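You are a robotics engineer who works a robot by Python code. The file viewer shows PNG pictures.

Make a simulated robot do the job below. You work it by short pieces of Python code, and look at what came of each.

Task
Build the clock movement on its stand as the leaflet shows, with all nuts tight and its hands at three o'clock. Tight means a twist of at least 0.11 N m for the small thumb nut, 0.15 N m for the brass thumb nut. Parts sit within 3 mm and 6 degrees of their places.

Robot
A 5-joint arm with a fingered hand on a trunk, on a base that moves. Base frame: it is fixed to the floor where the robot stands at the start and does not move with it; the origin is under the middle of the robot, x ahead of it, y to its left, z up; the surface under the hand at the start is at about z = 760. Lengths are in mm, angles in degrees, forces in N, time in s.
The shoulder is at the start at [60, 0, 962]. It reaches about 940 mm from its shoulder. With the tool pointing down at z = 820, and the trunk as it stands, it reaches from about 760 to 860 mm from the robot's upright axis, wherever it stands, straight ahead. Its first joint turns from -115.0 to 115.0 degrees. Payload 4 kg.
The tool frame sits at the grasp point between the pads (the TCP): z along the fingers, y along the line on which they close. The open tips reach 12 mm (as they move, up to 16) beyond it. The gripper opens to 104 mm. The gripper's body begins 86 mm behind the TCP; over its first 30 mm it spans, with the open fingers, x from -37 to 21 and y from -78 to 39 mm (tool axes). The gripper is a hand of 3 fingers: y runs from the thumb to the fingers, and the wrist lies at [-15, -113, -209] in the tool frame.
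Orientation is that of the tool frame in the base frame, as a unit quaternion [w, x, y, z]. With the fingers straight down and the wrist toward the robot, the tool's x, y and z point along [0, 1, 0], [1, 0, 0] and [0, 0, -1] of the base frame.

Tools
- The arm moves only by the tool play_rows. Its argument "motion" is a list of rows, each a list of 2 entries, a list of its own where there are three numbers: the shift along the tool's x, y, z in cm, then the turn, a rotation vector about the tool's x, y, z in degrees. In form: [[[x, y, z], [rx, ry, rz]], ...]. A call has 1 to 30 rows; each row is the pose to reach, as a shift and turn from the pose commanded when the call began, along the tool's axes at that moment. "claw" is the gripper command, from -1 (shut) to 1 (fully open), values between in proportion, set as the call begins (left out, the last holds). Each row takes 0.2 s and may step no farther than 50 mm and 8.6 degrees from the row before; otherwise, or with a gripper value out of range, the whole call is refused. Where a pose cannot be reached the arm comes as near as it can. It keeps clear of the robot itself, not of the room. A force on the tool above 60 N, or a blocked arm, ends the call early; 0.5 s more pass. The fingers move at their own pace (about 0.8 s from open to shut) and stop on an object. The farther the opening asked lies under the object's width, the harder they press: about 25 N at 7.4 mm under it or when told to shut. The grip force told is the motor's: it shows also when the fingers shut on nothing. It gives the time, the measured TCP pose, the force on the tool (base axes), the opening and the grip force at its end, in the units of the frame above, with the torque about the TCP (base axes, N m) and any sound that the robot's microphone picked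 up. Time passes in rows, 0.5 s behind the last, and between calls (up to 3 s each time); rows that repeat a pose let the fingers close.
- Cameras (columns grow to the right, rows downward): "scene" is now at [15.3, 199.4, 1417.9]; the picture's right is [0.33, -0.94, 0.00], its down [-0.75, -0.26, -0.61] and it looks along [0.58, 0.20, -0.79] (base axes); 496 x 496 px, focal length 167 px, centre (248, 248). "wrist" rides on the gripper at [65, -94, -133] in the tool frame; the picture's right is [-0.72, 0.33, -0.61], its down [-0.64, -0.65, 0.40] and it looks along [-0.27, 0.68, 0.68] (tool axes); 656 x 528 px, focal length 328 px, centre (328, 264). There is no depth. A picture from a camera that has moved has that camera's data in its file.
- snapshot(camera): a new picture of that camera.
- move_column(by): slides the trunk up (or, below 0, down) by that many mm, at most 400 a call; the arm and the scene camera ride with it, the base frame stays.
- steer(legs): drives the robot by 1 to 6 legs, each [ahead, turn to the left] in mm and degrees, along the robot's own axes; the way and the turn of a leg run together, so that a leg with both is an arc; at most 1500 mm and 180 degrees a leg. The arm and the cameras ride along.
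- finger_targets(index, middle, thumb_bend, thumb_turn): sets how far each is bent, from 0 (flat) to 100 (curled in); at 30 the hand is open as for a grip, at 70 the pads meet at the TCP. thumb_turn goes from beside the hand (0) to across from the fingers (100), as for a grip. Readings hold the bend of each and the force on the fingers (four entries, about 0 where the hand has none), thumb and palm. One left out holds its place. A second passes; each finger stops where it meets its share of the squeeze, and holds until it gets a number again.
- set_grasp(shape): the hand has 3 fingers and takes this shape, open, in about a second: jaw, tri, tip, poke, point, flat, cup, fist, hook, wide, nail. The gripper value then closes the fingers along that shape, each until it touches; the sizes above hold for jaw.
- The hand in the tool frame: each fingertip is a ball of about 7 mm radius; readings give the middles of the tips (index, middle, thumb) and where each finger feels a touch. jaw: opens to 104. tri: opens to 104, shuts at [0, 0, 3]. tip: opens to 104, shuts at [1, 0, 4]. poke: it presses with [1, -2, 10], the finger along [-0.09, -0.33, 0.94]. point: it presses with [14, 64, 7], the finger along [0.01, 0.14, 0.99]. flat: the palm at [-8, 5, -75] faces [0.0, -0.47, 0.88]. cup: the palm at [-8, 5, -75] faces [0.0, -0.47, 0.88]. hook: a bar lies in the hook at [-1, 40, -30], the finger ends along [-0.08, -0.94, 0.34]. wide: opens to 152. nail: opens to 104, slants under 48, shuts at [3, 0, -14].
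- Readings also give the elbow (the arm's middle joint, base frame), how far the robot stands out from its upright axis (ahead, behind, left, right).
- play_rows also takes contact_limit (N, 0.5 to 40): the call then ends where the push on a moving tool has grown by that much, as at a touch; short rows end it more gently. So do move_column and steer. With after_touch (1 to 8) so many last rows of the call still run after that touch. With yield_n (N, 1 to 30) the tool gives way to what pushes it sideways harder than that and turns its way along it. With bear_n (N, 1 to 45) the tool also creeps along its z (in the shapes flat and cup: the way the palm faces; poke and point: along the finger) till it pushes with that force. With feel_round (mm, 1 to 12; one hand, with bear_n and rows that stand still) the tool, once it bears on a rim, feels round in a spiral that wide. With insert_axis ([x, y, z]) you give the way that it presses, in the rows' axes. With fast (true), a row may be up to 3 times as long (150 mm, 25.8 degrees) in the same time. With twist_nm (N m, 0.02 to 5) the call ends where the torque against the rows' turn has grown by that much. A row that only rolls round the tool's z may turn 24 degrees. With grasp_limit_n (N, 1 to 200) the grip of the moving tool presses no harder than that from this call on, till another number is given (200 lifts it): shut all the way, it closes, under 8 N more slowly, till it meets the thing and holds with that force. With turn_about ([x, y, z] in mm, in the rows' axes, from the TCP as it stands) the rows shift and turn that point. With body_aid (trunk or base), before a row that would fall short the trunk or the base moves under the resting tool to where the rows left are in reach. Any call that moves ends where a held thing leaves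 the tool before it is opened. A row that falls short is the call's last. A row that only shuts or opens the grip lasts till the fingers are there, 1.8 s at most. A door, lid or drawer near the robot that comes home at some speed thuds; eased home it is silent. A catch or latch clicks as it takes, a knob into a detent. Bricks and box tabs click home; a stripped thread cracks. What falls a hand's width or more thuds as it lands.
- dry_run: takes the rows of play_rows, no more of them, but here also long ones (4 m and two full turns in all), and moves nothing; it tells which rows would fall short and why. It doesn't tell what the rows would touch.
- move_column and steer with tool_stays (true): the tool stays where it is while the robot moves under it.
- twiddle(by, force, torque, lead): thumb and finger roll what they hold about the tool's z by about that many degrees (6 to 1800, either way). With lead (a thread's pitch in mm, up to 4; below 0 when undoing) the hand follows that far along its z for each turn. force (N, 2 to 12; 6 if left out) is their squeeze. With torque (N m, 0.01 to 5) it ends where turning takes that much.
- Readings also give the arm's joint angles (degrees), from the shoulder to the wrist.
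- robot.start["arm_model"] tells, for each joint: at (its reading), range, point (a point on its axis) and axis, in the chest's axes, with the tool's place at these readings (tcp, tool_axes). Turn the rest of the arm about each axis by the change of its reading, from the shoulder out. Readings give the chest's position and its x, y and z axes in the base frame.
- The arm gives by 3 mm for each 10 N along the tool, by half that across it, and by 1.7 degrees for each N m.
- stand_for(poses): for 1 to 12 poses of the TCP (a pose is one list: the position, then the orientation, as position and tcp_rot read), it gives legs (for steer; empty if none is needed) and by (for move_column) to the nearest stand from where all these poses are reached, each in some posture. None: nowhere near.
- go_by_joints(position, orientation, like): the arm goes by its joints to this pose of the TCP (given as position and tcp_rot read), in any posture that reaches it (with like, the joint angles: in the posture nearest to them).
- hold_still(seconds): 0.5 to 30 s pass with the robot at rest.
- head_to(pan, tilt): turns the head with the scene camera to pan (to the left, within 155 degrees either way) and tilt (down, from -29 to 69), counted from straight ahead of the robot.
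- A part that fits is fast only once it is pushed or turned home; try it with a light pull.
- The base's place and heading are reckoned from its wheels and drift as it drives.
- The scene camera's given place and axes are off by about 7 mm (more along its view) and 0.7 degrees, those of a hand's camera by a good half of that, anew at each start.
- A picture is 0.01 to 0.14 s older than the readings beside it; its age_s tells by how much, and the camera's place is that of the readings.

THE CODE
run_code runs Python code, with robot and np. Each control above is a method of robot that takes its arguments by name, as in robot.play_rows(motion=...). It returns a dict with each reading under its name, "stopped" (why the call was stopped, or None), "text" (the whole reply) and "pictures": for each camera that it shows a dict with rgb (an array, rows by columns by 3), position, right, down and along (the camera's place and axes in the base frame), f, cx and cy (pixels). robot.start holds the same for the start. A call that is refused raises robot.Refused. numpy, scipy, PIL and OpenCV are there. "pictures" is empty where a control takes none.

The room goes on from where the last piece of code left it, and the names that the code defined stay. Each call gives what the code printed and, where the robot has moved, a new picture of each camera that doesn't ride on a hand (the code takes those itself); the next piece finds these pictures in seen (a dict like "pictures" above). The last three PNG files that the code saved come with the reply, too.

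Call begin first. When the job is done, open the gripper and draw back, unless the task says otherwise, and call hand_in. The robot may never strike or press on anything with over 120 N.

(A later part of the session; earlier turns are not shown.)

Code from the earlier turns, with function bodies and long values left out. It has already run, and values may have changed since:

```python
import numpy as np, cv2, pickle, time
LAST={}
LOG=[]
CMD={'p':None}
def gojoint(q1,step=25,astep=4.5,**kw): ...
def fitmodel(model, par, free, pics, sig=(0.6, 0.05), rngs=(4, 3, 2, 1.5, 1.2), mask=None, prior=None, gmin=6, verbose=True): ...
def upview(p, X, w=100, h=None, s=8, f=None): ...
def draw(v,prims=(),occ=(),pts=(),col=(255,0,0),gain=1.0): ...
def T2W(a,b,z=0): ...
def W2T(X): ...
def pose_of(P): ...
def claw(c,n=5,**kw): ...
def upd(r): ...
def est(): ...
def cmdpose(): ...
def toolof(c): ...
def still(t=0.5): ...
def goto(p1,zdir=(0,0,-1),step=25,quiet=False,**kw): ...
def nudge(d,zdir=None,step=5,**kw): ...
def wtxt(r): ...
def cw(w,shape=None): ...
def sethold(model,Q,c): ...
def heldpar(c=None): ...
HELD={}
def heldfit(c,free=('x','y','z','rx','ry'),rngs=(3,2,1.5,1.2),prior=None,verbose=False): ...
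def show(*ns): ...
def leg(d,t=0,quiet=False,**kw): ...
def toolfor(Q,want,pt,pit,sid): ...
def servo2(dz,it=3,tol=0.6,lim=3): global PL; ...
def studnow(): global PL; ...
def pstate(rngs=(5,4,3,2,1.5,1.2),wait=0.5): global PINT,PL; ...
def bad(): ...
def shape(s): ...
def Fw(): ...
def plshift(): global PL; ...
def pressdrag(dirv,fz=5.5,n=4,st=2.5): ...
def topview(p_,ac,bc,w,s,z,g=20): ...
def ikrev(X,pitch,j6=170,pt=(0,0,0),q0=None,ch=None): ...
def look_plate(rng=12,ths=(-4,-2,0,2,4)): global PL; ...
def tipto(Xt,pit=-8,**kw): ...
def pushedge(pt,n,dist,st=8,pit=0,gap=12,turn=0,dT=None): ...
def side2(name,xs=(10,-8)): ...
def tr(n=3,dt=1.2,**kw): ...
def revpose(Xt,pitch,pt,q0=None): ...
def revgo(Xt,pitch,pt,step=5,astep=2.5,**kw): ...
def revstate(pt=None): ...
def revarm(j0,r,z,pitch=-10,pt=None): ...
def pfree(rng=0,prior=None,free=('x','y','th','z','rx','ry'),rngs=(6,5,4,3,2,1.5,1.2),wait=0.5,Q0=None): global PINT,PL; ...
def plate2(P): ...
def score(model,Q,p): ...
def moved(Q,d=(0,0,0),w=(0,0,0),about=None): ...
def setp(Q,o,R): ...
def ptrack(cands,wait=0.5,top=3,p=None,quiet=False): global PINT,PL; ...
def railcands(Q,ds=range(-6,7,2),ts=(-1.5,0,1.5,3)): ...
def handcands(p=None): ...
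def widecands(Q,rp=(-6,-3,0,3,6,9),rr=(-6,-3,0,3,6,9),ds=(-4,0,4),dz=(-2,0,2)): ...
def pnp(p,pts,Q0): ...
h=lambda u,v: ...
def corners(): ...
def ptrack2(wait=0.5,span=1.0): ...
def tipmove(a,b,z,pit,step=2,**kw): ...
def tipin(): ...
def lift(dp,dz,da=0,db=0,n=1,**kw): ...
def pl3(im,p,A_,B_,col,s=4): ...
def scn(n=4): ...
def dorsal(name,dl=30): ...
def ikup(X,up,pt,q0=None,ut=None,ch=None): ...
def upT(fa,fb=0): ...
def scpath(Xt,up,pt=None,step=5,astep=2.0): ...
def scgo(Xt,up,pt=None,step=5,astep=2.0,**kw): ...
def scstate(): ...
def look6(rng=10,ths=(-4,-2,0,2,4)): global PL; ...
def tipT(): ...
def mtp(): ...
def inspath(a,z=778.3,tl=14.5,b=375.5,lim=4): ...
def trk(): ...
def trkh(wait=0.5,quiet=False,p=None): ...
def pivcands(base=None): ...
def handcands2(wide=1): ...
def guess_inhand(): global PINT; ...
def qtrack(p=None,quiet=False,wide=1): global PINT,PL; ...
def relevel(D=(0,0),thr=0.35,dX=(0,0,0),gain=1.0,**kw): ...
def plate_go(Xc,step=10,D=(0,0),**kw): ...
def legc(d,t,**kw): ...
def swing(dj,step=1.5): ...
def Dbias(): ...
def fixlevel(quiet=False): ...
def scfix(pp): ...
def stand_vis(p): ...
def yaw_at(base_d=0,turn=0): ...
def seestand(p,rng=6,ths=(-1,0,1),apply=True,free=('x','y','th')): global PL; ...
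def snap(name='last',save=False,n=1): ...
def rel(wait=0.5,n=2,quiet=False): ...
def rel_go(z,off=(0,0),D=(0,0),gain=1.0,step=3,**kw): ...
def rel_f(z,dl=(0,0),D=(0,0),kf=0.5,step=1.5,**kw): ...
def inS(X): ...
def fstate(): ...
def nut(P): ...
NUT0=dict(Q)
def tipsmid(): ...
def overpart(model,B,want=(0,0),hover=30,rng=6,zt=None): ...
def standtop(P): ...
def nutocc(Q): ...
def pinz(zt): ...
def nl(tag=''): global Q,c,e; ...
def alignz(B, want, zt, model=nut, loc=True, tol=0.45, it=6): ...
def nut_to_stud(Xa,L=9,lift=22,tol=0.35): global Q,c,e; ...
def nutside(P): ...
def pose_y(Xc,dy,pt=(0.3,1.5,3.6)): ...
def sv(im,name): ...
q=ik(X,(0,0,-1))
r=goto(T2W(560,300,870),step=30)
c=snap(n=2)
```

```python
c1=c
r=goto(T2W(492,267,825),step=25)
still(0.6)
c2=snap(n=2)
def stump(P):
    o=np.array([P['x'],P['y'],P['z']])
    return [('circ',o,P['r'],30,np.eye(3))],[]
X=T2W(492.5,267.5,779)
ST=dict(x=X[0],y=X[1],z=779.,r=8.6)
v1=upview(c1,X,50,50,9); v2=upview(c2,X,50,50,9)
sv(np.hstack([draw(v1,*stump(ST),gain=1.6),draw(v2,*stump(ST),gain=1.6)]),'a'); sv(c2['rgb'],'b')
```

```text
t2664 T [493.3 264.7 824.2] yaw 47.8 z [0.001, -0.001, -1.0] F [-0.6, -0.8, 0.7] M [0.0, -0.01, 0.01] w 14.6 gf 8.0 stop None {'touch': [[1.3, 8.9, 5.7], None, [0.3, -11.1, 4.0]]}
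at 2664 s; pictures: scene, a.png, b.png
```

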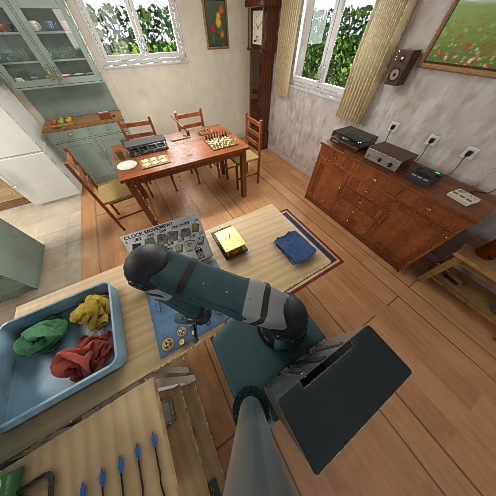

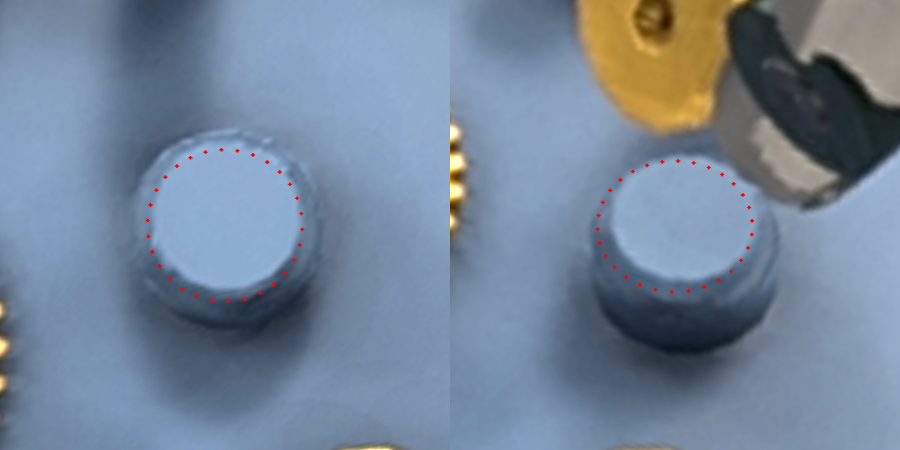

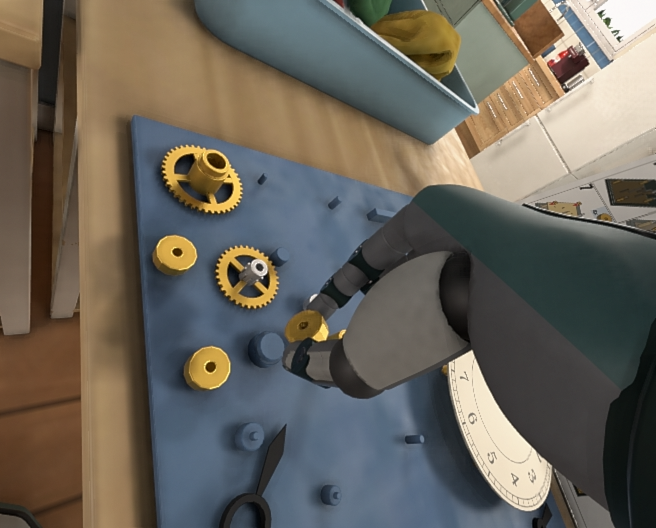

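```python
X=T2W(493.2,267.3,779.5)
ST=dict(x=X[0],y=X[1],z=779.5,r=7.9)
ST,cs=fitmodel(stump,ST,('x','y','z','r'),[c1,c2],sig=None,rngs=(2,1.5,1.2,1),gmin=3)
print(ST,W2T([ST['x'],ST['y'],ST['z']]))
sv(np.hstack([draw(v1,*stump(ST),gain=1.6),draw(v2,*stump(ST),gain=1.6)]),'a')
for n in ['nut','heldfit','sethold','heldpar','pinz','levelpose','look_held','servo','slide','nutocc']:
    print('-----',n); show(n)
print(NUT0)
```

```text
n 55 med 0.19 x=345.11(0.13) y=442.53(0.08) z=779.11(0.29) r=8.25(0.05)
{'x': np.float64(345.10907527617087), 'y': np.float64(442.5254490786176), 'z': np.float64(779.1101168339013), 'r': np.float64(8.253977032146683)} [493.69 266.83 779.11]
----- nut
## nut (P) o=pose_of(P)#0; R=#1; W={return (o+(R@np.array([a,b,z],float)))}; pr=[('circ',W(0,0,0),P['r'],36,R),('circ',W(0,0,0),P['rb'],14,R),('near',W(0,0,-P['h']),P['r'],14,R)]; return (pr,[]) 

----- heldfit
## heldfit (c, free=('x', 'y', 'z', 'rx', 'ry'), rngs=(3, 2, 1.5, 1.2), prior=None, verbose=False) Q0=heldpar(c); c2=dict(c); st=c['state']; m=c['mask'].copy(); ifnot ('r' in Q0) ->L394; ifnot (Q0['r']<15) ->L394; u=proj(c,pose_of(Q0)[0]); k=np.zeros_like(m); cv2.circle(k,(int(u[0]),int(u[1])),int(((Q0['r']*1.9)+4)),255,-1); m=(m|=(k&thumbmask(st['fingertips'],st['shape']))); L394:; c2['mask']=m; mod={pr=HELD['model'](P)#0; oc=#1; return (pr,(list(oc)+EXTRA))}; if prior ->L490; prior; L490:; Q=fitmodel(mod,Q0,list(free),[c2],sig=None,rngs=rngs,prior=dict(x=2,y=2,z=0.6,rx=3,ry=3,th=5),verbose=verbose)#0; cs=#1; sethold(HELD['model'],Q,c); return Q 

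----- sethold
## sethold (model, Q, c) P=toolof(c)#0; R=#1; o=pose_of(Q)#0; Ro=#1; HELD.update(model=model,par=dict(Q),o=(R.T@(o-P)),R=(R.T@Ro)); return None 

----- heldpar
## heldpar (c=None) _IF_NONE c ->L30; <toolof(c)>->L48; L30:; L48:; P=est()#0; R=#1; return setpose(HELD['par'],(P+(R@HELD['o'])),(R@HELD['R'])) 

----- pinz
## pinz (zt) o=HELD['o']; d=(o-CAMt2); HELD['o']=(CAMt2+((d*(zt-CAMt2[2]))/d[2])); return None 

----- levelpose
## levelpose (X, pt) up=HELD['R'][(:,2)]; t=(HELD['o']+(HELD['R']@np.array(pt,float))); P=(np.array(X,float)+[]+(0, 0, 30)); q=jq(); L230:; i=each(range(4)); q=ik(P,(0, 0, 1),q0=q,vtool=up)#0; e=#1; R=fk(q)[1]; P=(X-(R@t)); ->L230; L306:; ?; if (e<0.5) ->L336; LOAD_ASSERTION_ERROR ; RAISE_VARARGS ; L336:; return (P,R) 

----- look_held
## look_held (Xa, pt, occf=<function wheelocc at 0x7ffb94baa200>, model=None, par=None, free=('x', 'y', 'z', 'rx', 'ry')) still(); c=snap(n=2); locate(c,model,par,extra=occf(heldpar(c))); Q=heldfit(c,free); o=pose_of(Q)#0; R=#1; e=((o+(R@np.array(pt,float)))-Xa); print(' off(T)',W2T(e),'tilt(T)',np.degrees(W2T(R[(:,2)])[:2]),('th %.1f'%wrap((Q.get('th',0)-SP['th']))),'held',HELD['o'],'loc',locate.d,locate.n,('med %.2f'%fitmodel.med)); return (c,Q,e) 

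----- servo
## servo (X, pt, tol=0.45, ttol=0.8, it=6, **kw) L24:; i=each(range(it)); c=look_held(*(X,pt),**{}+kw)#0; Q=#1; e=#2; tl=np.degrees(np.linalg.norm(pose_of(Q)[1][(:2,2)])); ifnot (np.linalg.norm(e[:2])<tol) ->L320; ifnot (abs(e[2])<2) ->L320; if (tl<ttol) ->L336; L320:; ifnot (i==(it-1)) ->L340; L336:; ?; ->L498; L340:; ifnot (np.linalg.norm(e)>2) ->L428; <1.0>->L430; L428:; L430:; r=servo_step(c,X,pt,0.7,contact_limit=3); if r['stopped'] ->L462; ->L24; L462:; print(r['stopped']); ?; ->L498; L494:; ?; L498:; return (c,Q,e) 

----- slide
## slide (Xa, L, zend, slow=((4, -5),), st=6, lim=2.5, eng=-6, maxit=60, **kw) r=None; L28:; i=each(range(maxit)); c=look_held(*(Xa,[0,0,-L]),**{}+kw)#0; Q=#1; e=#2; o=pose_of(Q)[0]; rem=((o[2]-L)-zend); print(('   rem %.1f'%rem),'F',LAST['mean force']); if (rem<0.3) ->L216; ifnot r ->L220; ifnot r['stopped'] ->L220; L216:; ?; ->L596; L220:; s_=st; fine=False; L232:; hi=each(slow)#0; lo=#1; ifnot (e[2]>hi) ->L308; s_=min(s_,((e[2]-hi)+1)); ->L232; L308:; if (e[2]>lo) ->L330; ->L232; L330:; s_=1.2; fine=True; ->L232; L342:; ?; ifnot (e[2]>eng) ->L370; <e>->L376; L370:; L376:; d=(-0.6*(o-Xa)); d[2]=-min(s_,(rem+0.3)); ifnot fine ->L544; ifnot (e[2]>(eng+4)) ->L544; ifnot (np.linalg.norm(e[:2])>0.7) ->L544; d[2]=0; L544:; ifnot (rem<(st+1)) ->L576; <1.5>->L578; L576:; L578:; r=nudge(d,step=2.5,contact_limit=lim); ->L28; L592:; ?; L596:; return (c,Q,rem) 

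----- nutocc
## nutocc (Q) o=pose_of(Q)[0]; return [(o[0],o[1],(o[2]-Q['h']),o[2],(Q['r']+1))] 

{'x': np.float64(406.8715546085506), 'y': np.float64(408.91647565061714), 'z': 776.8, 'r': 11.1, 'rb': 2.6, 'h': 9.0, 'rx': 0, 'ry': 0, 'th': 0}
at 2664 s; pictures: a.png
```

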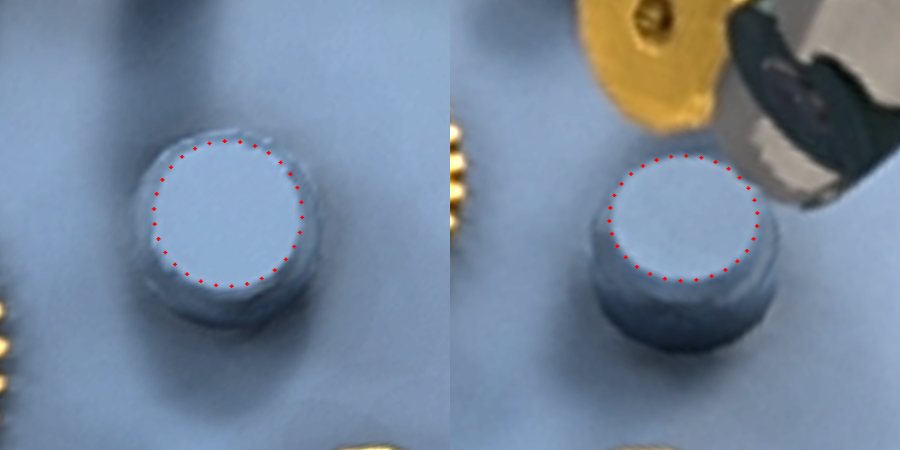

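```python
STX=np.array([ST['x'],ST['y'],779.2])
nt=np.array([0.88,0,-0.464]); nt/=np.linalg.norm(nt)
Rh=np.c_[np.cross([0,1,0],nt),[0,1,0],nt]
HELD.update(model=nut,par=dict(NUT0),o=np.array([1.0,0.7,4.3])+4.5*nt,R=Rh)
Q=heldpar(c2); print(Q)
tp,tR=toolof(c2)[:2]
v=upview(c2,tp+tR@[0,0,4],50,50,10)
im0=draw(v,*nut(Q))
Q=heldfit(c2,('x','y','rx','ry'),verbose=True)
print(HELD['o'],HELD['R'][:,2],HELD['o']-4.5*HELD['R'][:,2])
sv(np.hstack([im0,draw(v,*nut(Q))]),'a')
```

```text
{'x': np.float64(341.0873872063407), 'y': np.float64(443.5930388608222), 'z': np.float64(821.7384634776221), 'r': 11.1, 'rb': 2.6, 'h': 9.0, 'rx': np.float64(-19.809676095123685), 'ry': np.float64(-58.96690945813925), 'th': np.float64(-18.53690231424376)}
n 42 med 0.21 x=339.09(0.09) y=441.35(0.10) rx=-21.13(0.97) ry=-60.23(0.99)
[ 6.16 -2.06  2.2 ] [ 0.9   0.01 -0.44] [ 2.12 -2.11  4.19]
at 2664 s; pictures: a.png
```

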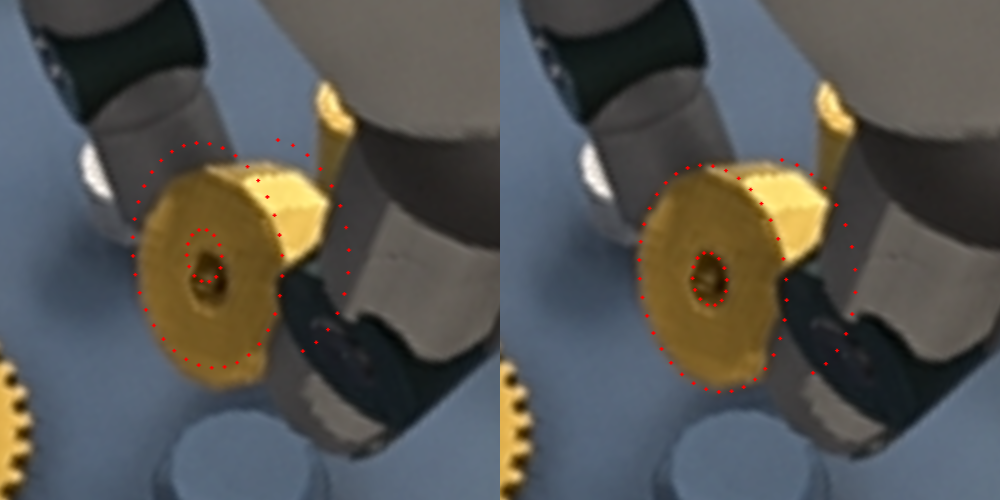

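```python
r=claw(-1,3,grasp_limit_n=6.5)
cen=np.array([1.4,-0.8,5.3])
P_,R_=cmdpose()
ex=R_[:,0].copy(); ex[2]=0
def edge(th):
    t=np.radians(th); return np.array([11.1*np.cos(t)-4.5*np.sin(t),11.1*np.sin(t)+4.5*np.cos(t)])
C0=STX+ex*4.5+[0,0,11.95+5]
r=goto(C0-R_@cen,step=10,contact_limit=3); still(0.5)
c=snap(n=2); 
S2,cs=fitmodel(stump,ST,('x','y'),[c],sig=None,rngs=(3,2,1.5,1.2,1),gmin=3)
tp,tR=toolof(c)[:2]
print('cen-stump in tool',tR.T@(tp+tR@cen-STX))
sv(draw(upview(c,STX+[0,0,8],60,60,10),*stump(ST),gain=1.3),'a')
```

```text
t2666 T [492.8 269.5 801.8] yaw 48.3 z [0.001, -0.001, -1.0] F [-0.8, -0.1, 0.9] M [-0.01, 0.04, -0.02] w 18.3 gf 6.5 stop None {'touch': [[1.5, 8.8, 4.3], None, [0.8, -10.6, 4.3]]}
n 9 med 0.63 x=345.24(0.21) y=444.28(0.30)
cen-stump in tool [  3.47   0.79 -16.84]
at 2667 s; pictures: scene, a.png
```

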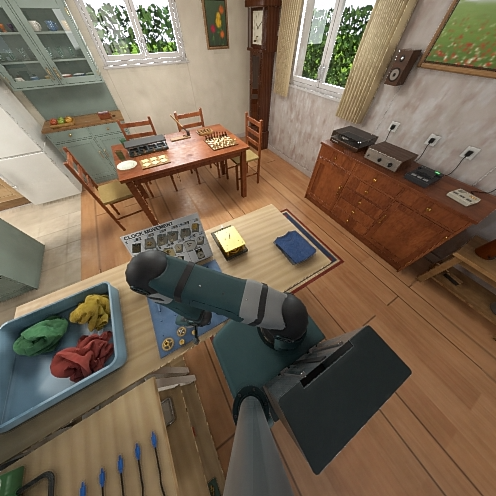

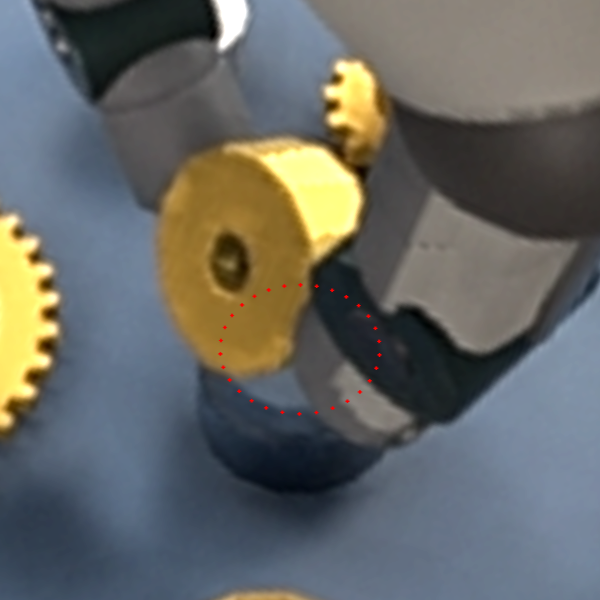

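```python
still(1.0); f0=Fw().copy(); print(f0)
def tcp(): return toolof(snap())[0]
for i in range(10):
    nudge([0,0,-1.0 if i>2 else -1.3],step=2); r=still(0.7); F=Fw()-f0
    p,R=est()
    print(i,(R.T@(p+R@cen-STX)).round(1),F.round(1),LAST.get('touch'))
    if F[2]>1.2: break
c=snap(n=2); Q=heldfit(c,('x','y','rx','ry'),verbose=True); print(HELD['o'],HELD['R'][:,2])
sv(draw(upview(c,STX+[0,0,8],60,60,10),*nut(Q),gain=1.3),'a')
```

```text
[-0.04 -0.02 -0.26]
0 [  3.7   0.2 -16.1] [ 0.1 -0.   0.3] [[1.3, 9.5, 3.9], None, [0.9, -11.1, 3.8]]
1 [  3.8   0.4 -14.6] [-0.1  0.3 -0.4] [[0.6, 9.0, 4.0], None, [1.4, -11.4, 5.0]]
2 [  3.8   0.9 -13.4] [-0.2  0.1 -0.1] [[1.9, 9.3, 3.4], None, [0.6, -11.1, 4.3]]
3 [  4.2   1.  -12.5] [-0.1  0.1 -0.3] [[1.7, 9.1, 3.8], None, [1.0, -10.6, 4.1]]
4 [  4.3   0.3 -11.1] [ 0.3 -0.4  2.3] [[1.4, 9.0, 3.1], None, [1.0, -10.9, 4.3]]
n 51 med 0.30 x=336.44(0.09) y=445.57(0.09) rx=-21.60(0.82) ry=-59.23(0.88)
[ 6.06 -1.53  2.2 ] [ 0.89  0.03 -0.45]
at 2673 s; pictures: scene, a.png
```

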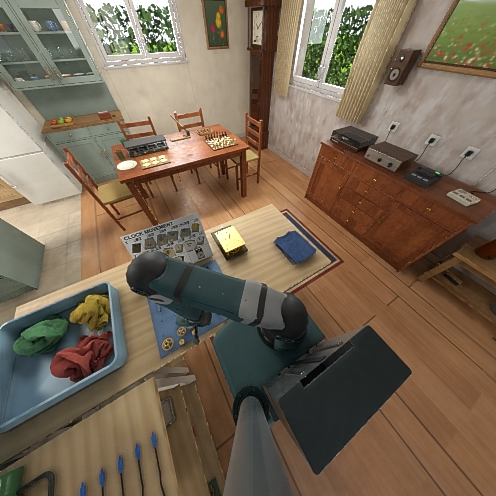

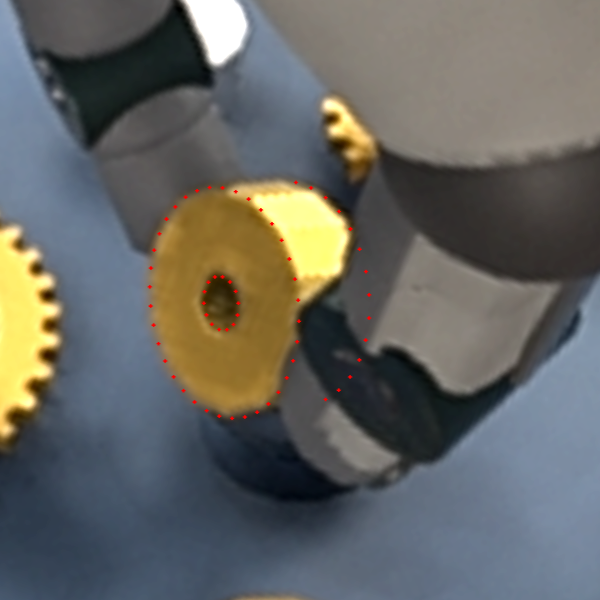

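```python
ims=[]
def arcstep(th0,th1):
    d=edge(th0)-edge(th1)
    nudge(ex*d[0]+np.array([0,0,-d[1]]),step=2); still(0.6); F=Fw()-f0
    p,R=est()
    print(th1,(R.T@(p+R@cen-STX)).round(1),(R.T@F).round(1),LAST.get('touch'))
    return F
for a,b in [(64,57),(57,50),(50,43),(43,36)]:
    F=arcstep(a,b)
    if F[2]>6: break
c=snap(n=2)
sv(draw(upview(c,STX+[0,0,8],60,60,10),gain=1.3),'a')
```

```text
57 [  3.    0.2 -11.4] [-0.8  0.9 -3.2] [[0.9, 10.7, 4.3], None, [0.5, -11.3, 3.3]]
50 [  2.7   0.2 -10.7] [-0.6  0.9 -2.5] [[1.6, 9.9, 4.4], None, [1.6, -10.8, 3.6]]
43 [  0.5   0.5 -10.3] [ 0.6  0.4 -2.2] [[0.7, 9.0, 3.6], None, [0.4, -11.0, 3.1]]
36 [-1.2 -0.2 -9.8] [ 0.9  0.6 -3.1] [[0.6, 10.1, 3.8], None, [0.8, -9.9, 4.4]]
at 2678 s; pictures: scene, a.png
```

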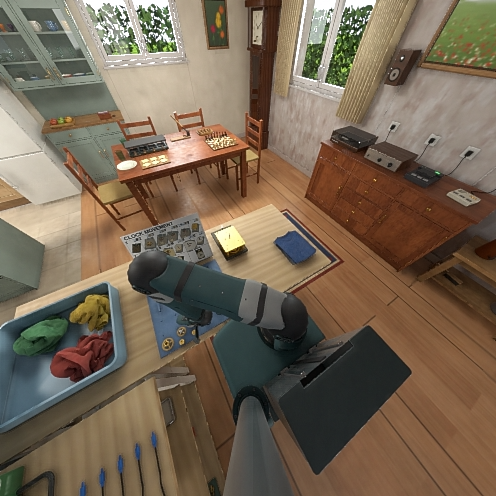

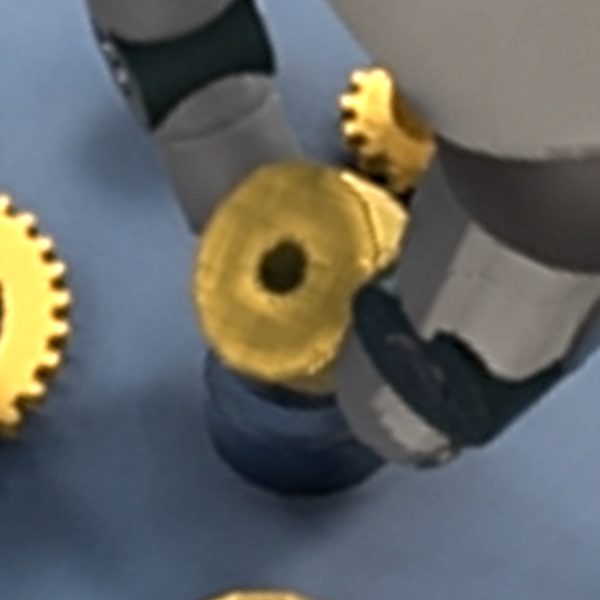

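```python
def stp(dx,dz,t=0.7):
    nudge(ex*dx+np.array([0,0,-dz]),step=2); still(t); F=Fw()-f0
    p,R=est()
    print((R.T@(p+R@cen-STX)).round(1),(R.T@F).round(1),LAST.get('touch'))
    return F
for dx,dz in [(-1,1.2),(-0.5,1.2),(0,1.2),(0.5,1.0),(0.7,0.7)]:
    F=stp(dx,dz)
    if F[2]>5: break
still(1.0)
c=snap(n=2)
HELD.update(model=nut,par=dict(NUT0),o=np.array([1.0,-0.5,0.5]),R=np.diag([1.,-1,-1]))
Q=heldfit(c,('x','y','rx','ry'),rngs=(5,4,3,2,1.5),verbose=True);Q=heldfit(c,('x','y','rx','ry'),verbose=True); print(HELD['o'],HELD['R'][:,2])
sv(draw(upview(c,STX+[0,0,8],60,60,10),*nut(Q),gain=1.0),'a')
```

```text
[-2.4 -0.  -9.1] [ 1.  -0.3 -4.2] [[1.2, 10.4, 4.3], None, [1.4, -11.1, 2.6]]
[-3.2 -0.  -8.1] [-0.3 -0.5 -6. ] [[1.5, 10.0, 4.0], None, [0.9, -10.7, 2.6]]
n 46 med 0.66 x=346.77(0.11) y=443.32(0.11) rx=1.21(1.93) ry=-11.84(1.81)
n 42 med 0.34 x=346.70(0.09) y=443.44(0.10) rx=0.54(1.69) ry=-16.85(1.41)
[3.44 0.76 0.5 ] [ 0.27 -0.1  -0.96]
at 2681 s; pictures: scene, a.png
```

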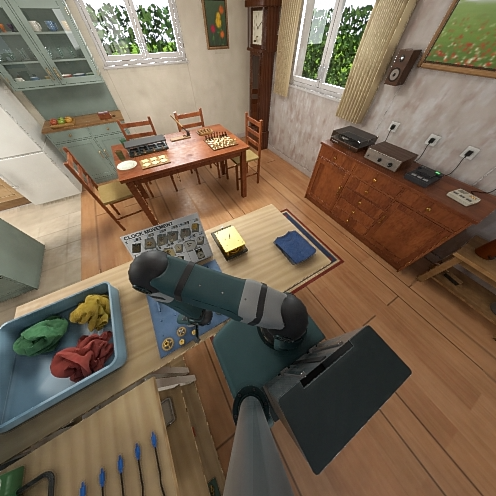

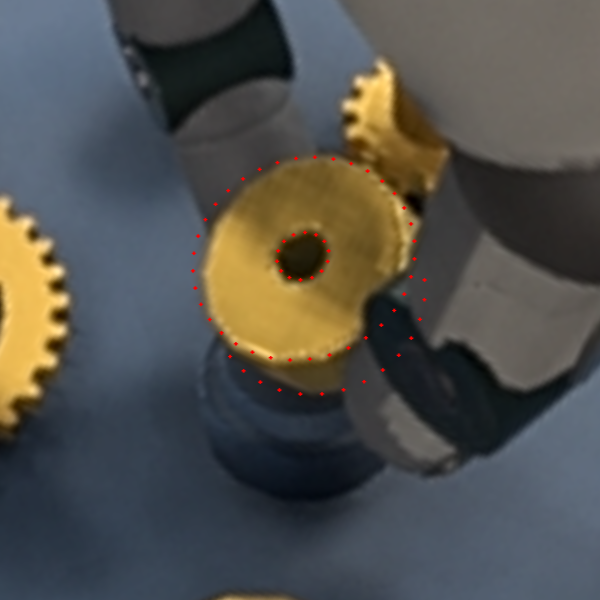

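```python
print((Fw()-f0).round(1),LAST['finger forces'])
r=claw(-1,3,grasp_limit_n=5)
F=stp(0,0,1.0)
for dx,dz in [(0,0.7),(0,0.7),(0.3,0.7),(0.3,0.7)]:
    F=stp(dx,dz,1.0)
    print(LAST['finger forces'])
    if F[2]>5.5: break
c=snap(n=2)
Q=heldfit(c,('x','y','rx','ry'),rngs=(5,4,3,2,1.5),verbose=True);Q=heldfit(c,('x','y','rx','ry'),verbose=True); print(HELD['o'],HELD['R'][:,2])
sv(draw(upview(c,STX+[0,0,8],60,60,10),*nut(Q),gain=1.0),'a')
```

```text
[ 0.2 -0.5  6. ] [6.2, 0.0, 0.1, 0.0, 7.1, 0.0]
[-3.2 -0.1 -8.1] [-0.2 -1.  -5.2] [[1.9, 10.1, 3.8], None, [1.3, -11.6, 3.0]]
[-3.2 -0.1 -8. ] [-0.3 -0.8 -5.4] [[2.4, 9.6, 3.7], None, [0.4, -11.7, 3.4]]
[4.8, 0.1, 0.0, 0.1, 5.6, 0.0]
[-2.5 -0.3 -8.3] [-0.7 -0.7 -6.3] [[0.8, 9.7, 4.5], None, [0.7, -11.0, 4.3]]
[5.2, 0.1, 0.0, 0.0, 5.8, 0.1]
n 48 med 0.38 x=345.90(0.09) y=443.67(0.09) rx=-7.69(1.30) ry=-24.83(1.23)
n 48 med 0.23 x=345.89(0.08) y=443.68(0.08) rx=-12.49(0.90) ry=-28.95(1.06)
[3.7 0.9 0.5] [ 0.52  0.04 -0.85]
at 2686 s; pictures: scene, a.png
```

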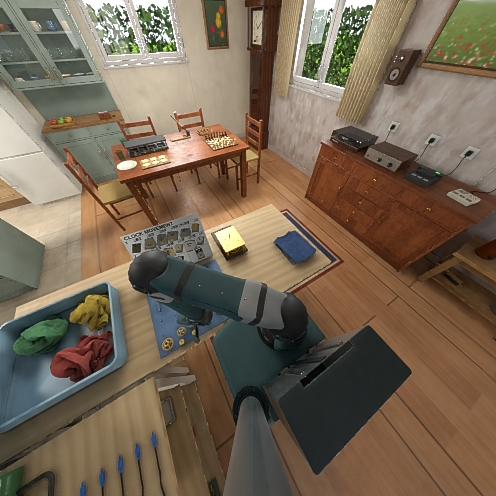

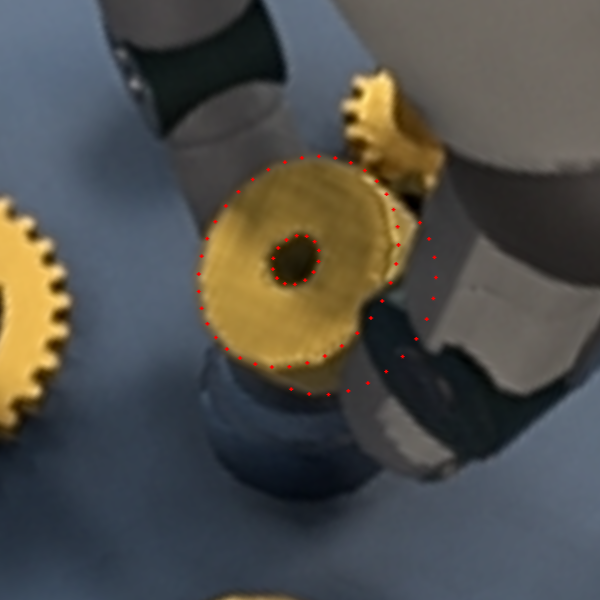

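```python
for dx,dz in [(-1.2,0.0),(-1.2,0.5),(-1.0,1.0),(-0.7,1.0)]:
    F=stp(dx,dz,0.8)
    if F[2]>7: break
c=snap(n=2)
Q=heldfit(c,('x','y','rx','ry'),rngs=(5,4,3,2,1.5));Q=heldfit(c,('x','y','rx','ry'),verbose=True); print(HELD['o'],HELD['R'][:,2])
sv(draw(upview(c,STX+[0,0,8],60,60,10),*nut(Q),gain=1.0),'a')
```

```text
[-4.3  0.  -7.4] [-1.4  0.2 -5.8] [[2.2, 9.9, 4.1], None, [0.5, -11.4, 3.2]]
[-4.9 -0.4 -6.8] [-0.8 -0.9 -4.1] [[1.7, 10.0, 3.9], None, [1.8, -10.9, 2.6]]
[-6.6 -0.3 -4.8] [-0.8 -0.3 -3.8] [[2.2, 9.3, 4.4], None, [2.3, -11.0, 2.6]]
[-6.7  0.  -4.4] [-0.8 -0.9 -5. ] [[1.3, 10.2, 3.7], None, [1.8, -11.5, 3.4]]
n 32 med 0.54 x=351.06(0.14) y=442.20(0.14) rx=-8.51(1.51) ry=-32.99(1.43)
[2.43 1.06 0.5 ] [ 0.56 -0.05 -0.83]
at 2691 s; pictures: scene, a.png
```

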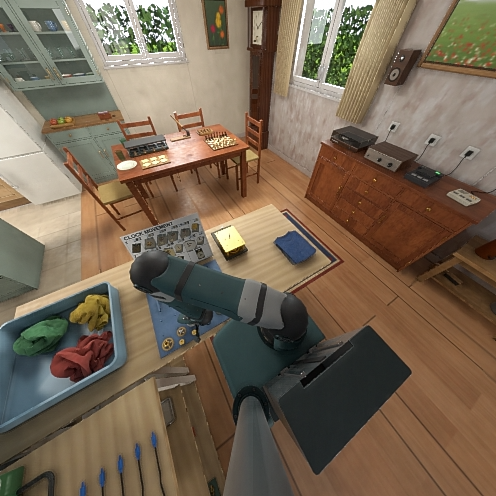

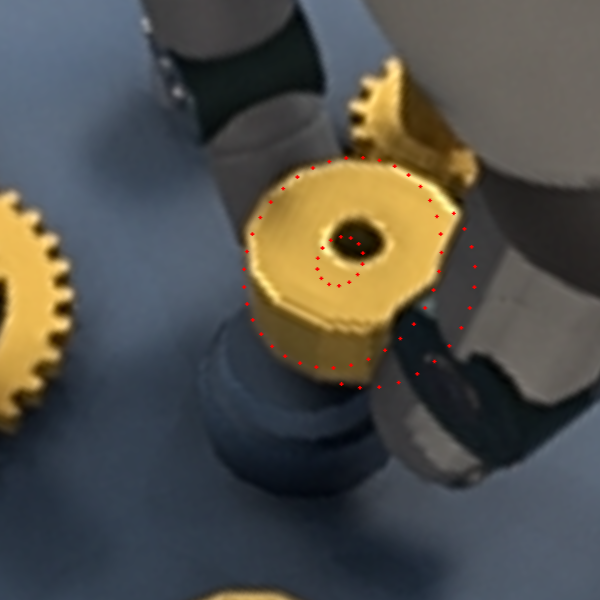

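```python
def flatinit(o=(1.0,0.5,0.0)):
    HELD.update(model=nut,par=dict(NUT0),o=np.array(o,float),R=np.diag([1.,-1,-1]))
tp,tR=toolof(c)[:2]
ztop=tR.T@(np.array([tp[0],tp[1],779.2+9])-tp); print('top z in tool',ztop)
flatinit((1.0,0.5,ztop[2]))
Q=heldfit(c,('x','y'),rngs=(6,5,4,3,2,1.5));Q=heldfit(c,('x','y','rx','ry'),verbose=True); print(HELD['o'],HELD['R'][:,2])
im0=draw(upview(c,STX+[0,0,8],60,60,8),*nut(Q),gain=1.0)
nudge([0,0,4],step=2); still(0.6)
p,R=est(); d=STX-(p+R@HELD['o']); d[2]=0
nudge(d,step=3); still(0.6)
c=snap(n=2); Q=heldfit(c,('x','y','rx','ry'),verbose=True); print(HELD['o'],HELD['R'][:,2],W2T(pose_of(Q)[0]-STX))
sv(np.hstack([im0,draw(upview(c,STX+[0,0,8],60,60,8),*nut(Q),gain=1.0)]),'a')
```

```text
top z in tool [-0.   -0.    0.34]
n 48 med 0.20 x=353.99(0.07) y=442.47(0.10) rx=1.19(1.11) ry=-1.69(0.74)
[-0.24  2.3   0.34] [ 0.02 -0.03 -1.  ]
n 50 med 0.14 x=344.77(0.07) y=442.89(0.09) rx=-2.83(1.04) ry=-2.34(0.75)
[0.62 2.3  0.34] [ 0.05  0.03 -1.  ] [-0.16  0.47 10.56]
at 2694 s; pictures: scene, a.png
```

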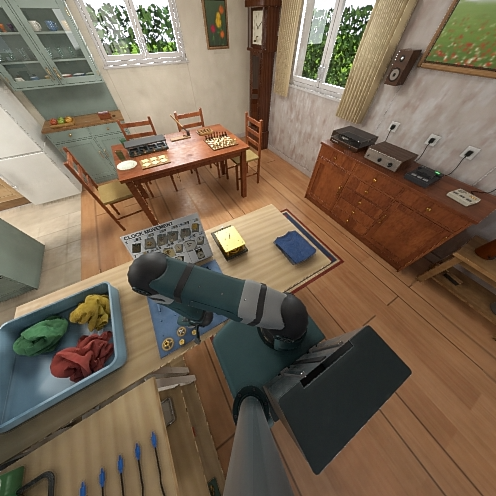

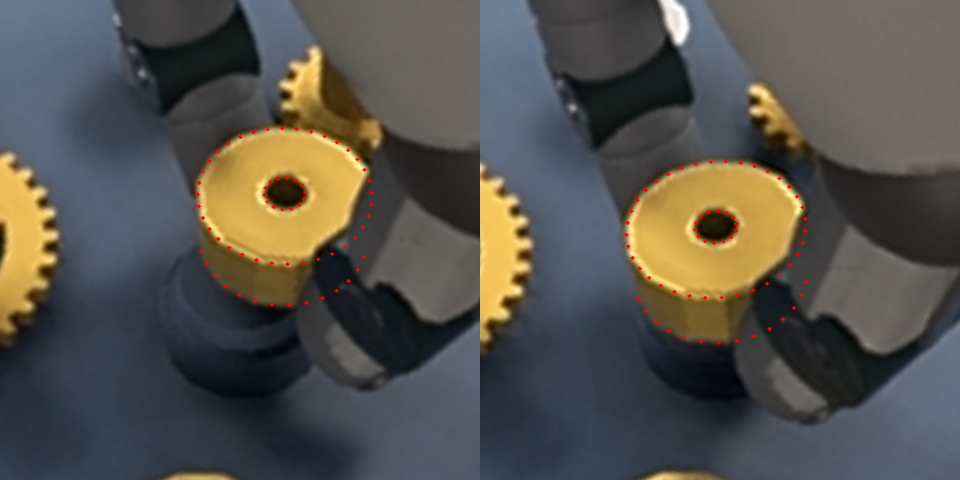

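```python
still(0.8); f0=Fw().copy()
def touchdown(maxd=6,st=0.7,thr=1.0,t=0.6,verbose=True):
    for i in range(int(maxd/st)+1):
        nudge([0,0,-st],step=2); still(t); F=Fw()-f0
        if verbose: print('  ',W2T(est()[0]).round(1),F.round(1))
        if F[2]>thr: return True
    return False
touchdown()
r=claw(cw(27),4); print(wtxt(r))
still(0.5)
c=snap(n=2)
Q0=dict(NUT0,x=STX[0],y=STX[1],z=779.2+9)
Q,cs=fitmodel(nut,Q0,('x','y'),[c],sig=None,rngs=(4,3,2,1.5,1.2))
tp,tR=toolof(c)[:2]; print(tR.T@(pose_of(Q)[0]-tp))
sv(draw(upview(c,STX+[0,0,8],60,60,10),*nut(Q),gain=1.0),'a')
```

```text
[492.  264.3 789.3] [-0.   0.2  0.7]
   [492.  265.1 789.9] [-0.4 -0.8  1. ]
['ft_force: [-0.1, 0.6, -0.5]', 'mean force: [0.22, -0.07, 0.42]', 'moment: [-0.02, -0.01, 0.02]', 'grip_width: 26.7', 'grip_force: 0.0', 'shape: tip', 'bend: [58.0, 93.0, 60.0, 100.0]', 'finger forces: [0.1, 0.0, 0.1, 0.0, 0.1, 0.0]', 'fingertips: [[0.4, 20.6, 3.4], [-9.1, -4.5, -47.5], [-0.3, -22.5, 2.8]]']
n 52 med 0.36 x=346.02(0.08) y=442.20(0.08)
[-0.04  2.19  0.9 ]
at 2700 s; pictures: scene, a.png
```

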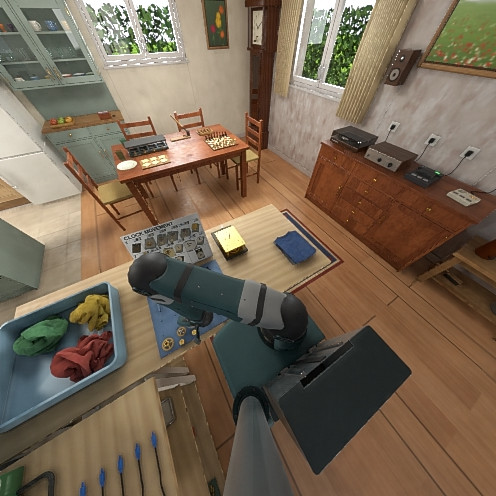

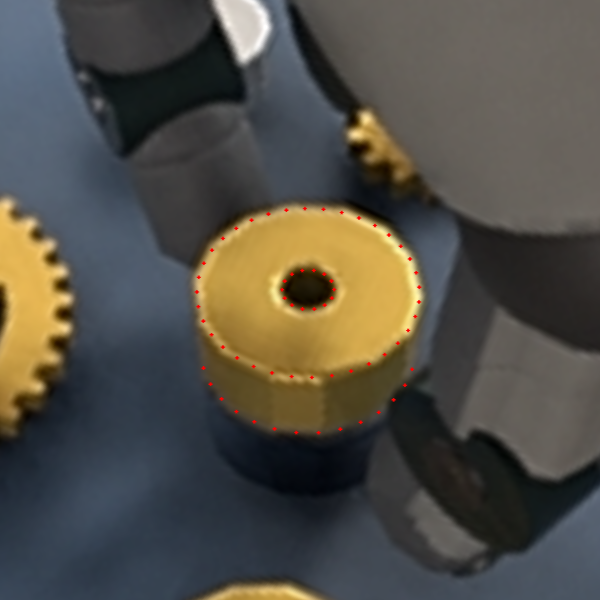

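```python
nudge([0,0,-1.6],step=2); still(0.5)
r=claw(-1,8,grasp_limit_n=8); still(0.5); print(wtxt(LAST))
c=snap(n=2)
Q,cs=fitmodel(nut,Q,('x','y'),[c],sig=None,rngs=(4,3,2,1.5,1.2)); sethold(nut,Q,c); print(HELD['o'])
nudge([0,0,2.5],step=2); still(0.8)
c=snap(n=2); Q=heldfit(c,('x','y','rx','ry'),verbose=True); print(HELD['o'],HELD['R'][:,2],W2T(pose_of(Q)[0]-STX),Fw())
im0=draw(upview(c,STX+[0,0,8],50,50,9),*nut(Q),gain=1.0)
t0=LAST['clock']
r=upd(robot.twiddle(by=20,force=8,lead=-0.1)); CMD['p']=None
print(r['text'])
still(0.5)
c=snap(n=2)
sv(np.hstack([im0,draw(upview(c,STX+[0,0,8],50,50,9),*nut(Q),gain=1.0)]),'a'); print(LAST['clock']-t0)
```

```text
['ft_force: [0.0, 2.7, 5.3]', 'mean force: [0.79, 1.93, 4.96]', 'moment: [0.06, 0.02, -0.03]', 'grip_width: 13.1', 'grip_force: 8.1', 'shape: tip', 'bend: [70.0, 100.0, 66.0, 100.0]', 'finger forces: [6.7, 0.0, 0.0, 0.0, 3.5, 0.1]', 'fingertips: [[-0.2, 8.6, 3.2], [-8.1, -1.9, -57.6], [1.5, -6.7, 0.8]]', 'touch: [[-1.4, 9.0, 7.9], -, [0.4, -7.8, 8.3]]']
n 1 med 0.00 x=345.83(12.17) y=442.35(15.88)
[-1.94  1.14  1.05]
n 9 med 0.40 x=346.26(0.22) y=446.06(0.45) rx=-0.57(2.50) ry=0.04(1.85)
[-1.13  4.25  1.06] [ 0.    0.01 -1.  ] [2.47 2.78 9.58] [1.63 2.01 0.78]
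clock: 2706.1
position: [377.6, 573.2, 791.6]
tcp_rot: [0.001, 0.148, 0.989, -0.001]
ft_force: [0.2, 0.3, 1.2]
mean force: [0.61, 2.24, 0.75]
moment: [0.04, 0.0, 0.01]
grip_width: 12.2
grip_force: 4.9
shape: tip
bend: [70.0, 98.0, 66.0, 100.0]
finger forces: [1.5, 0.1, 0.1, 0.1, 0.0, 0.0]
fingertips: [[-0.2, 8.6, 3.2], [-8.4, -2.7, -54.7], [0.0, -9.1, 2.5]]
touch: [[1.0, 8.5, 10.0], -, -]
joint angles: [-47.9, 65.7, 0.0, 127.3, 0.0, -50.1, 0.1]
elbow: [369.8, 501.6, 1353.5]
trunk travel left (down, up): [-761.0, 229.0]
robot x, y, heading: [220.7, 165.5, 25.6]
stands out: [358.0, 286.0, 346.0, 326.0]
chest position: [221.2, 165.6, 1248.6]
chest axes: [[0.905, 0.4254, 0.0], [-0.4254, 0.905, -0.0002], [-0.0001, 0.0002, 1.0]]
head pan, tilt: [-30.0, 55.0]
fingers rolled: 0.0
strokes: 0
stopped: the grip shut on nothing
2.200000000000273
at 2708 s; pictures: scene, a.png
```

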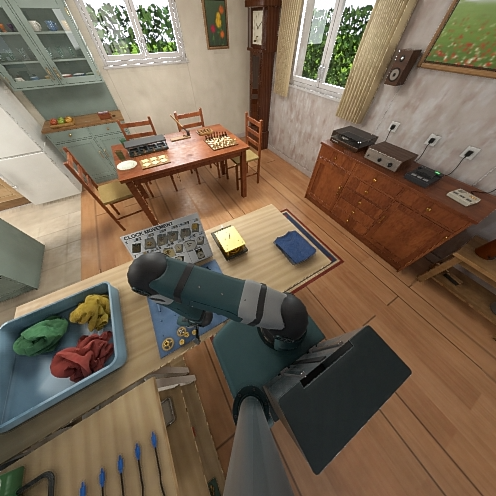

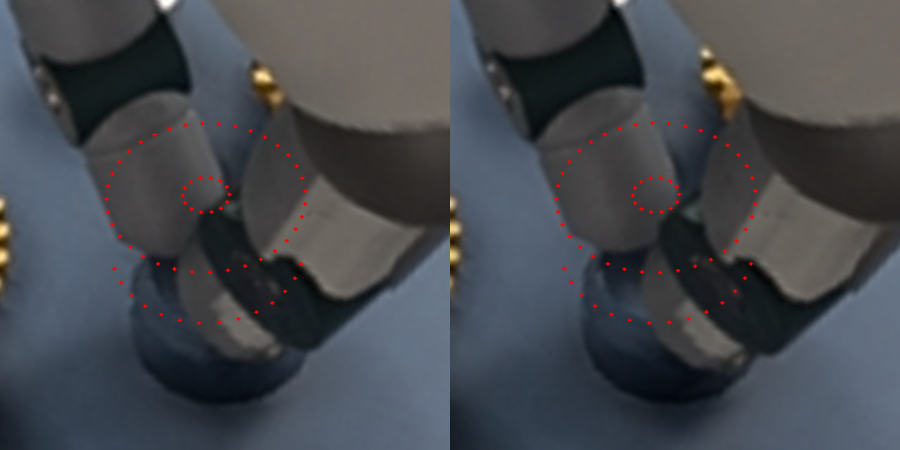

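```python
print([l for t in LOG[-8:] for l in t.split('\n') if 'sound' in l.lower() or 'heard' in l.lower()])
r=claw(cw(30),4)
r=goto(T2W(500,265,850),step=15,contact_limit=4); still(0.6)
c=snap(n=2); sv(c['rgb'],'b'); sv(topview(c,510,260,240,4,777),'a')
```

```text
[]
t2714 T [500.  264.9 848.9] yaw 47.3 z [0.003, -0.001, -1.0] F [0.1, 0.1, 0.5] M [-0.01, 0.04, 0.01] w 32.1 gf 0.1 stop None {}
at 2715 s; pictures: scene, b.png, a.png
```

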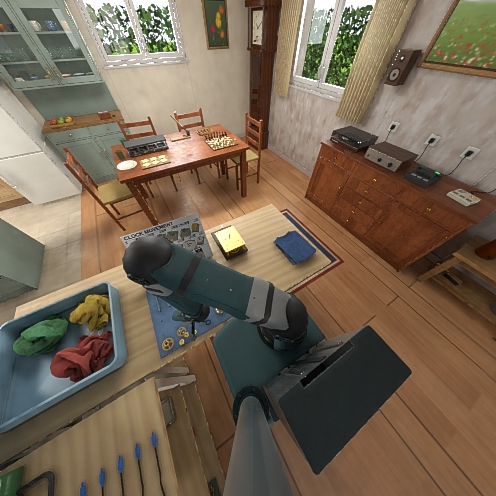

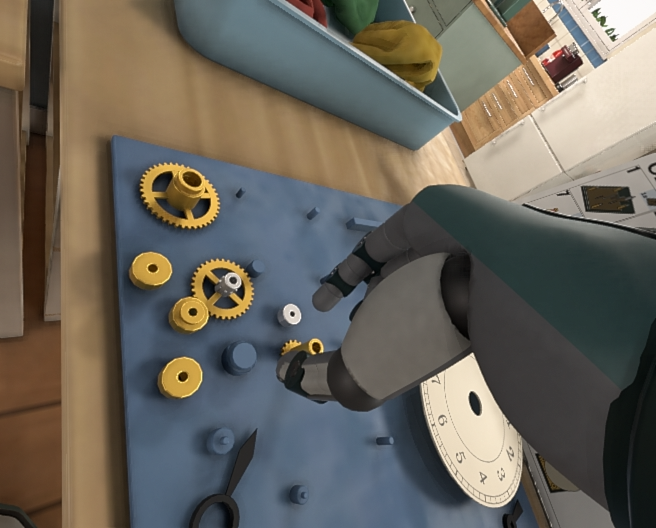

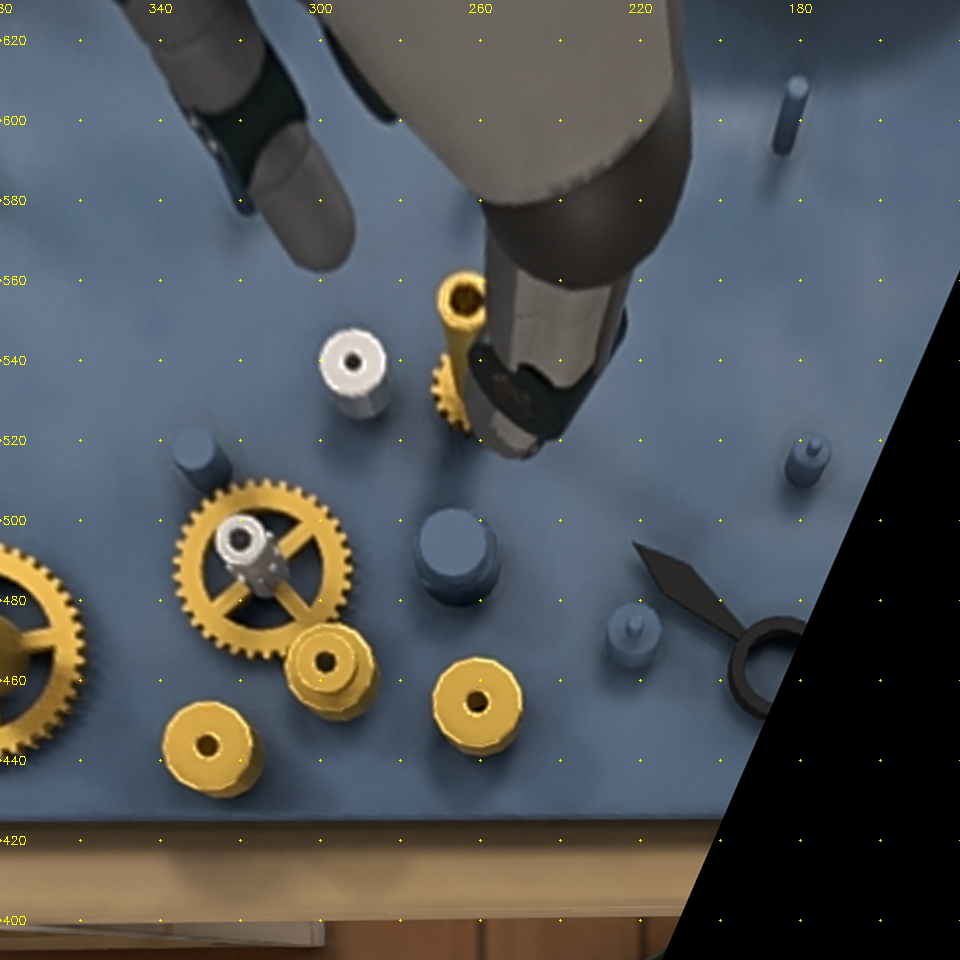

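```python
X3=T2W(463,298,776)
va=upview(c,X3,60,60,8)
r=goto(T2W(455,290,825),step=20); still(0.6)
cb=snap(n=3)
vb=upview(cb,X3,60,60,8)
sv(np.hstack([draw(va),draw(vb)]),'a'); sv(cb['rgb'],'b')
```

```text
t2717 T [453.8 288.7 825.4] yaw 54.5 z [-0.001, -0.001, -1.0] F [0.7, 0.1, 0.1] M [-0.02, 0.0, 0.02] w 32.1 gf 0.0 stop None {}
at 2717 s; pictures: scene, a.png, b.png
```

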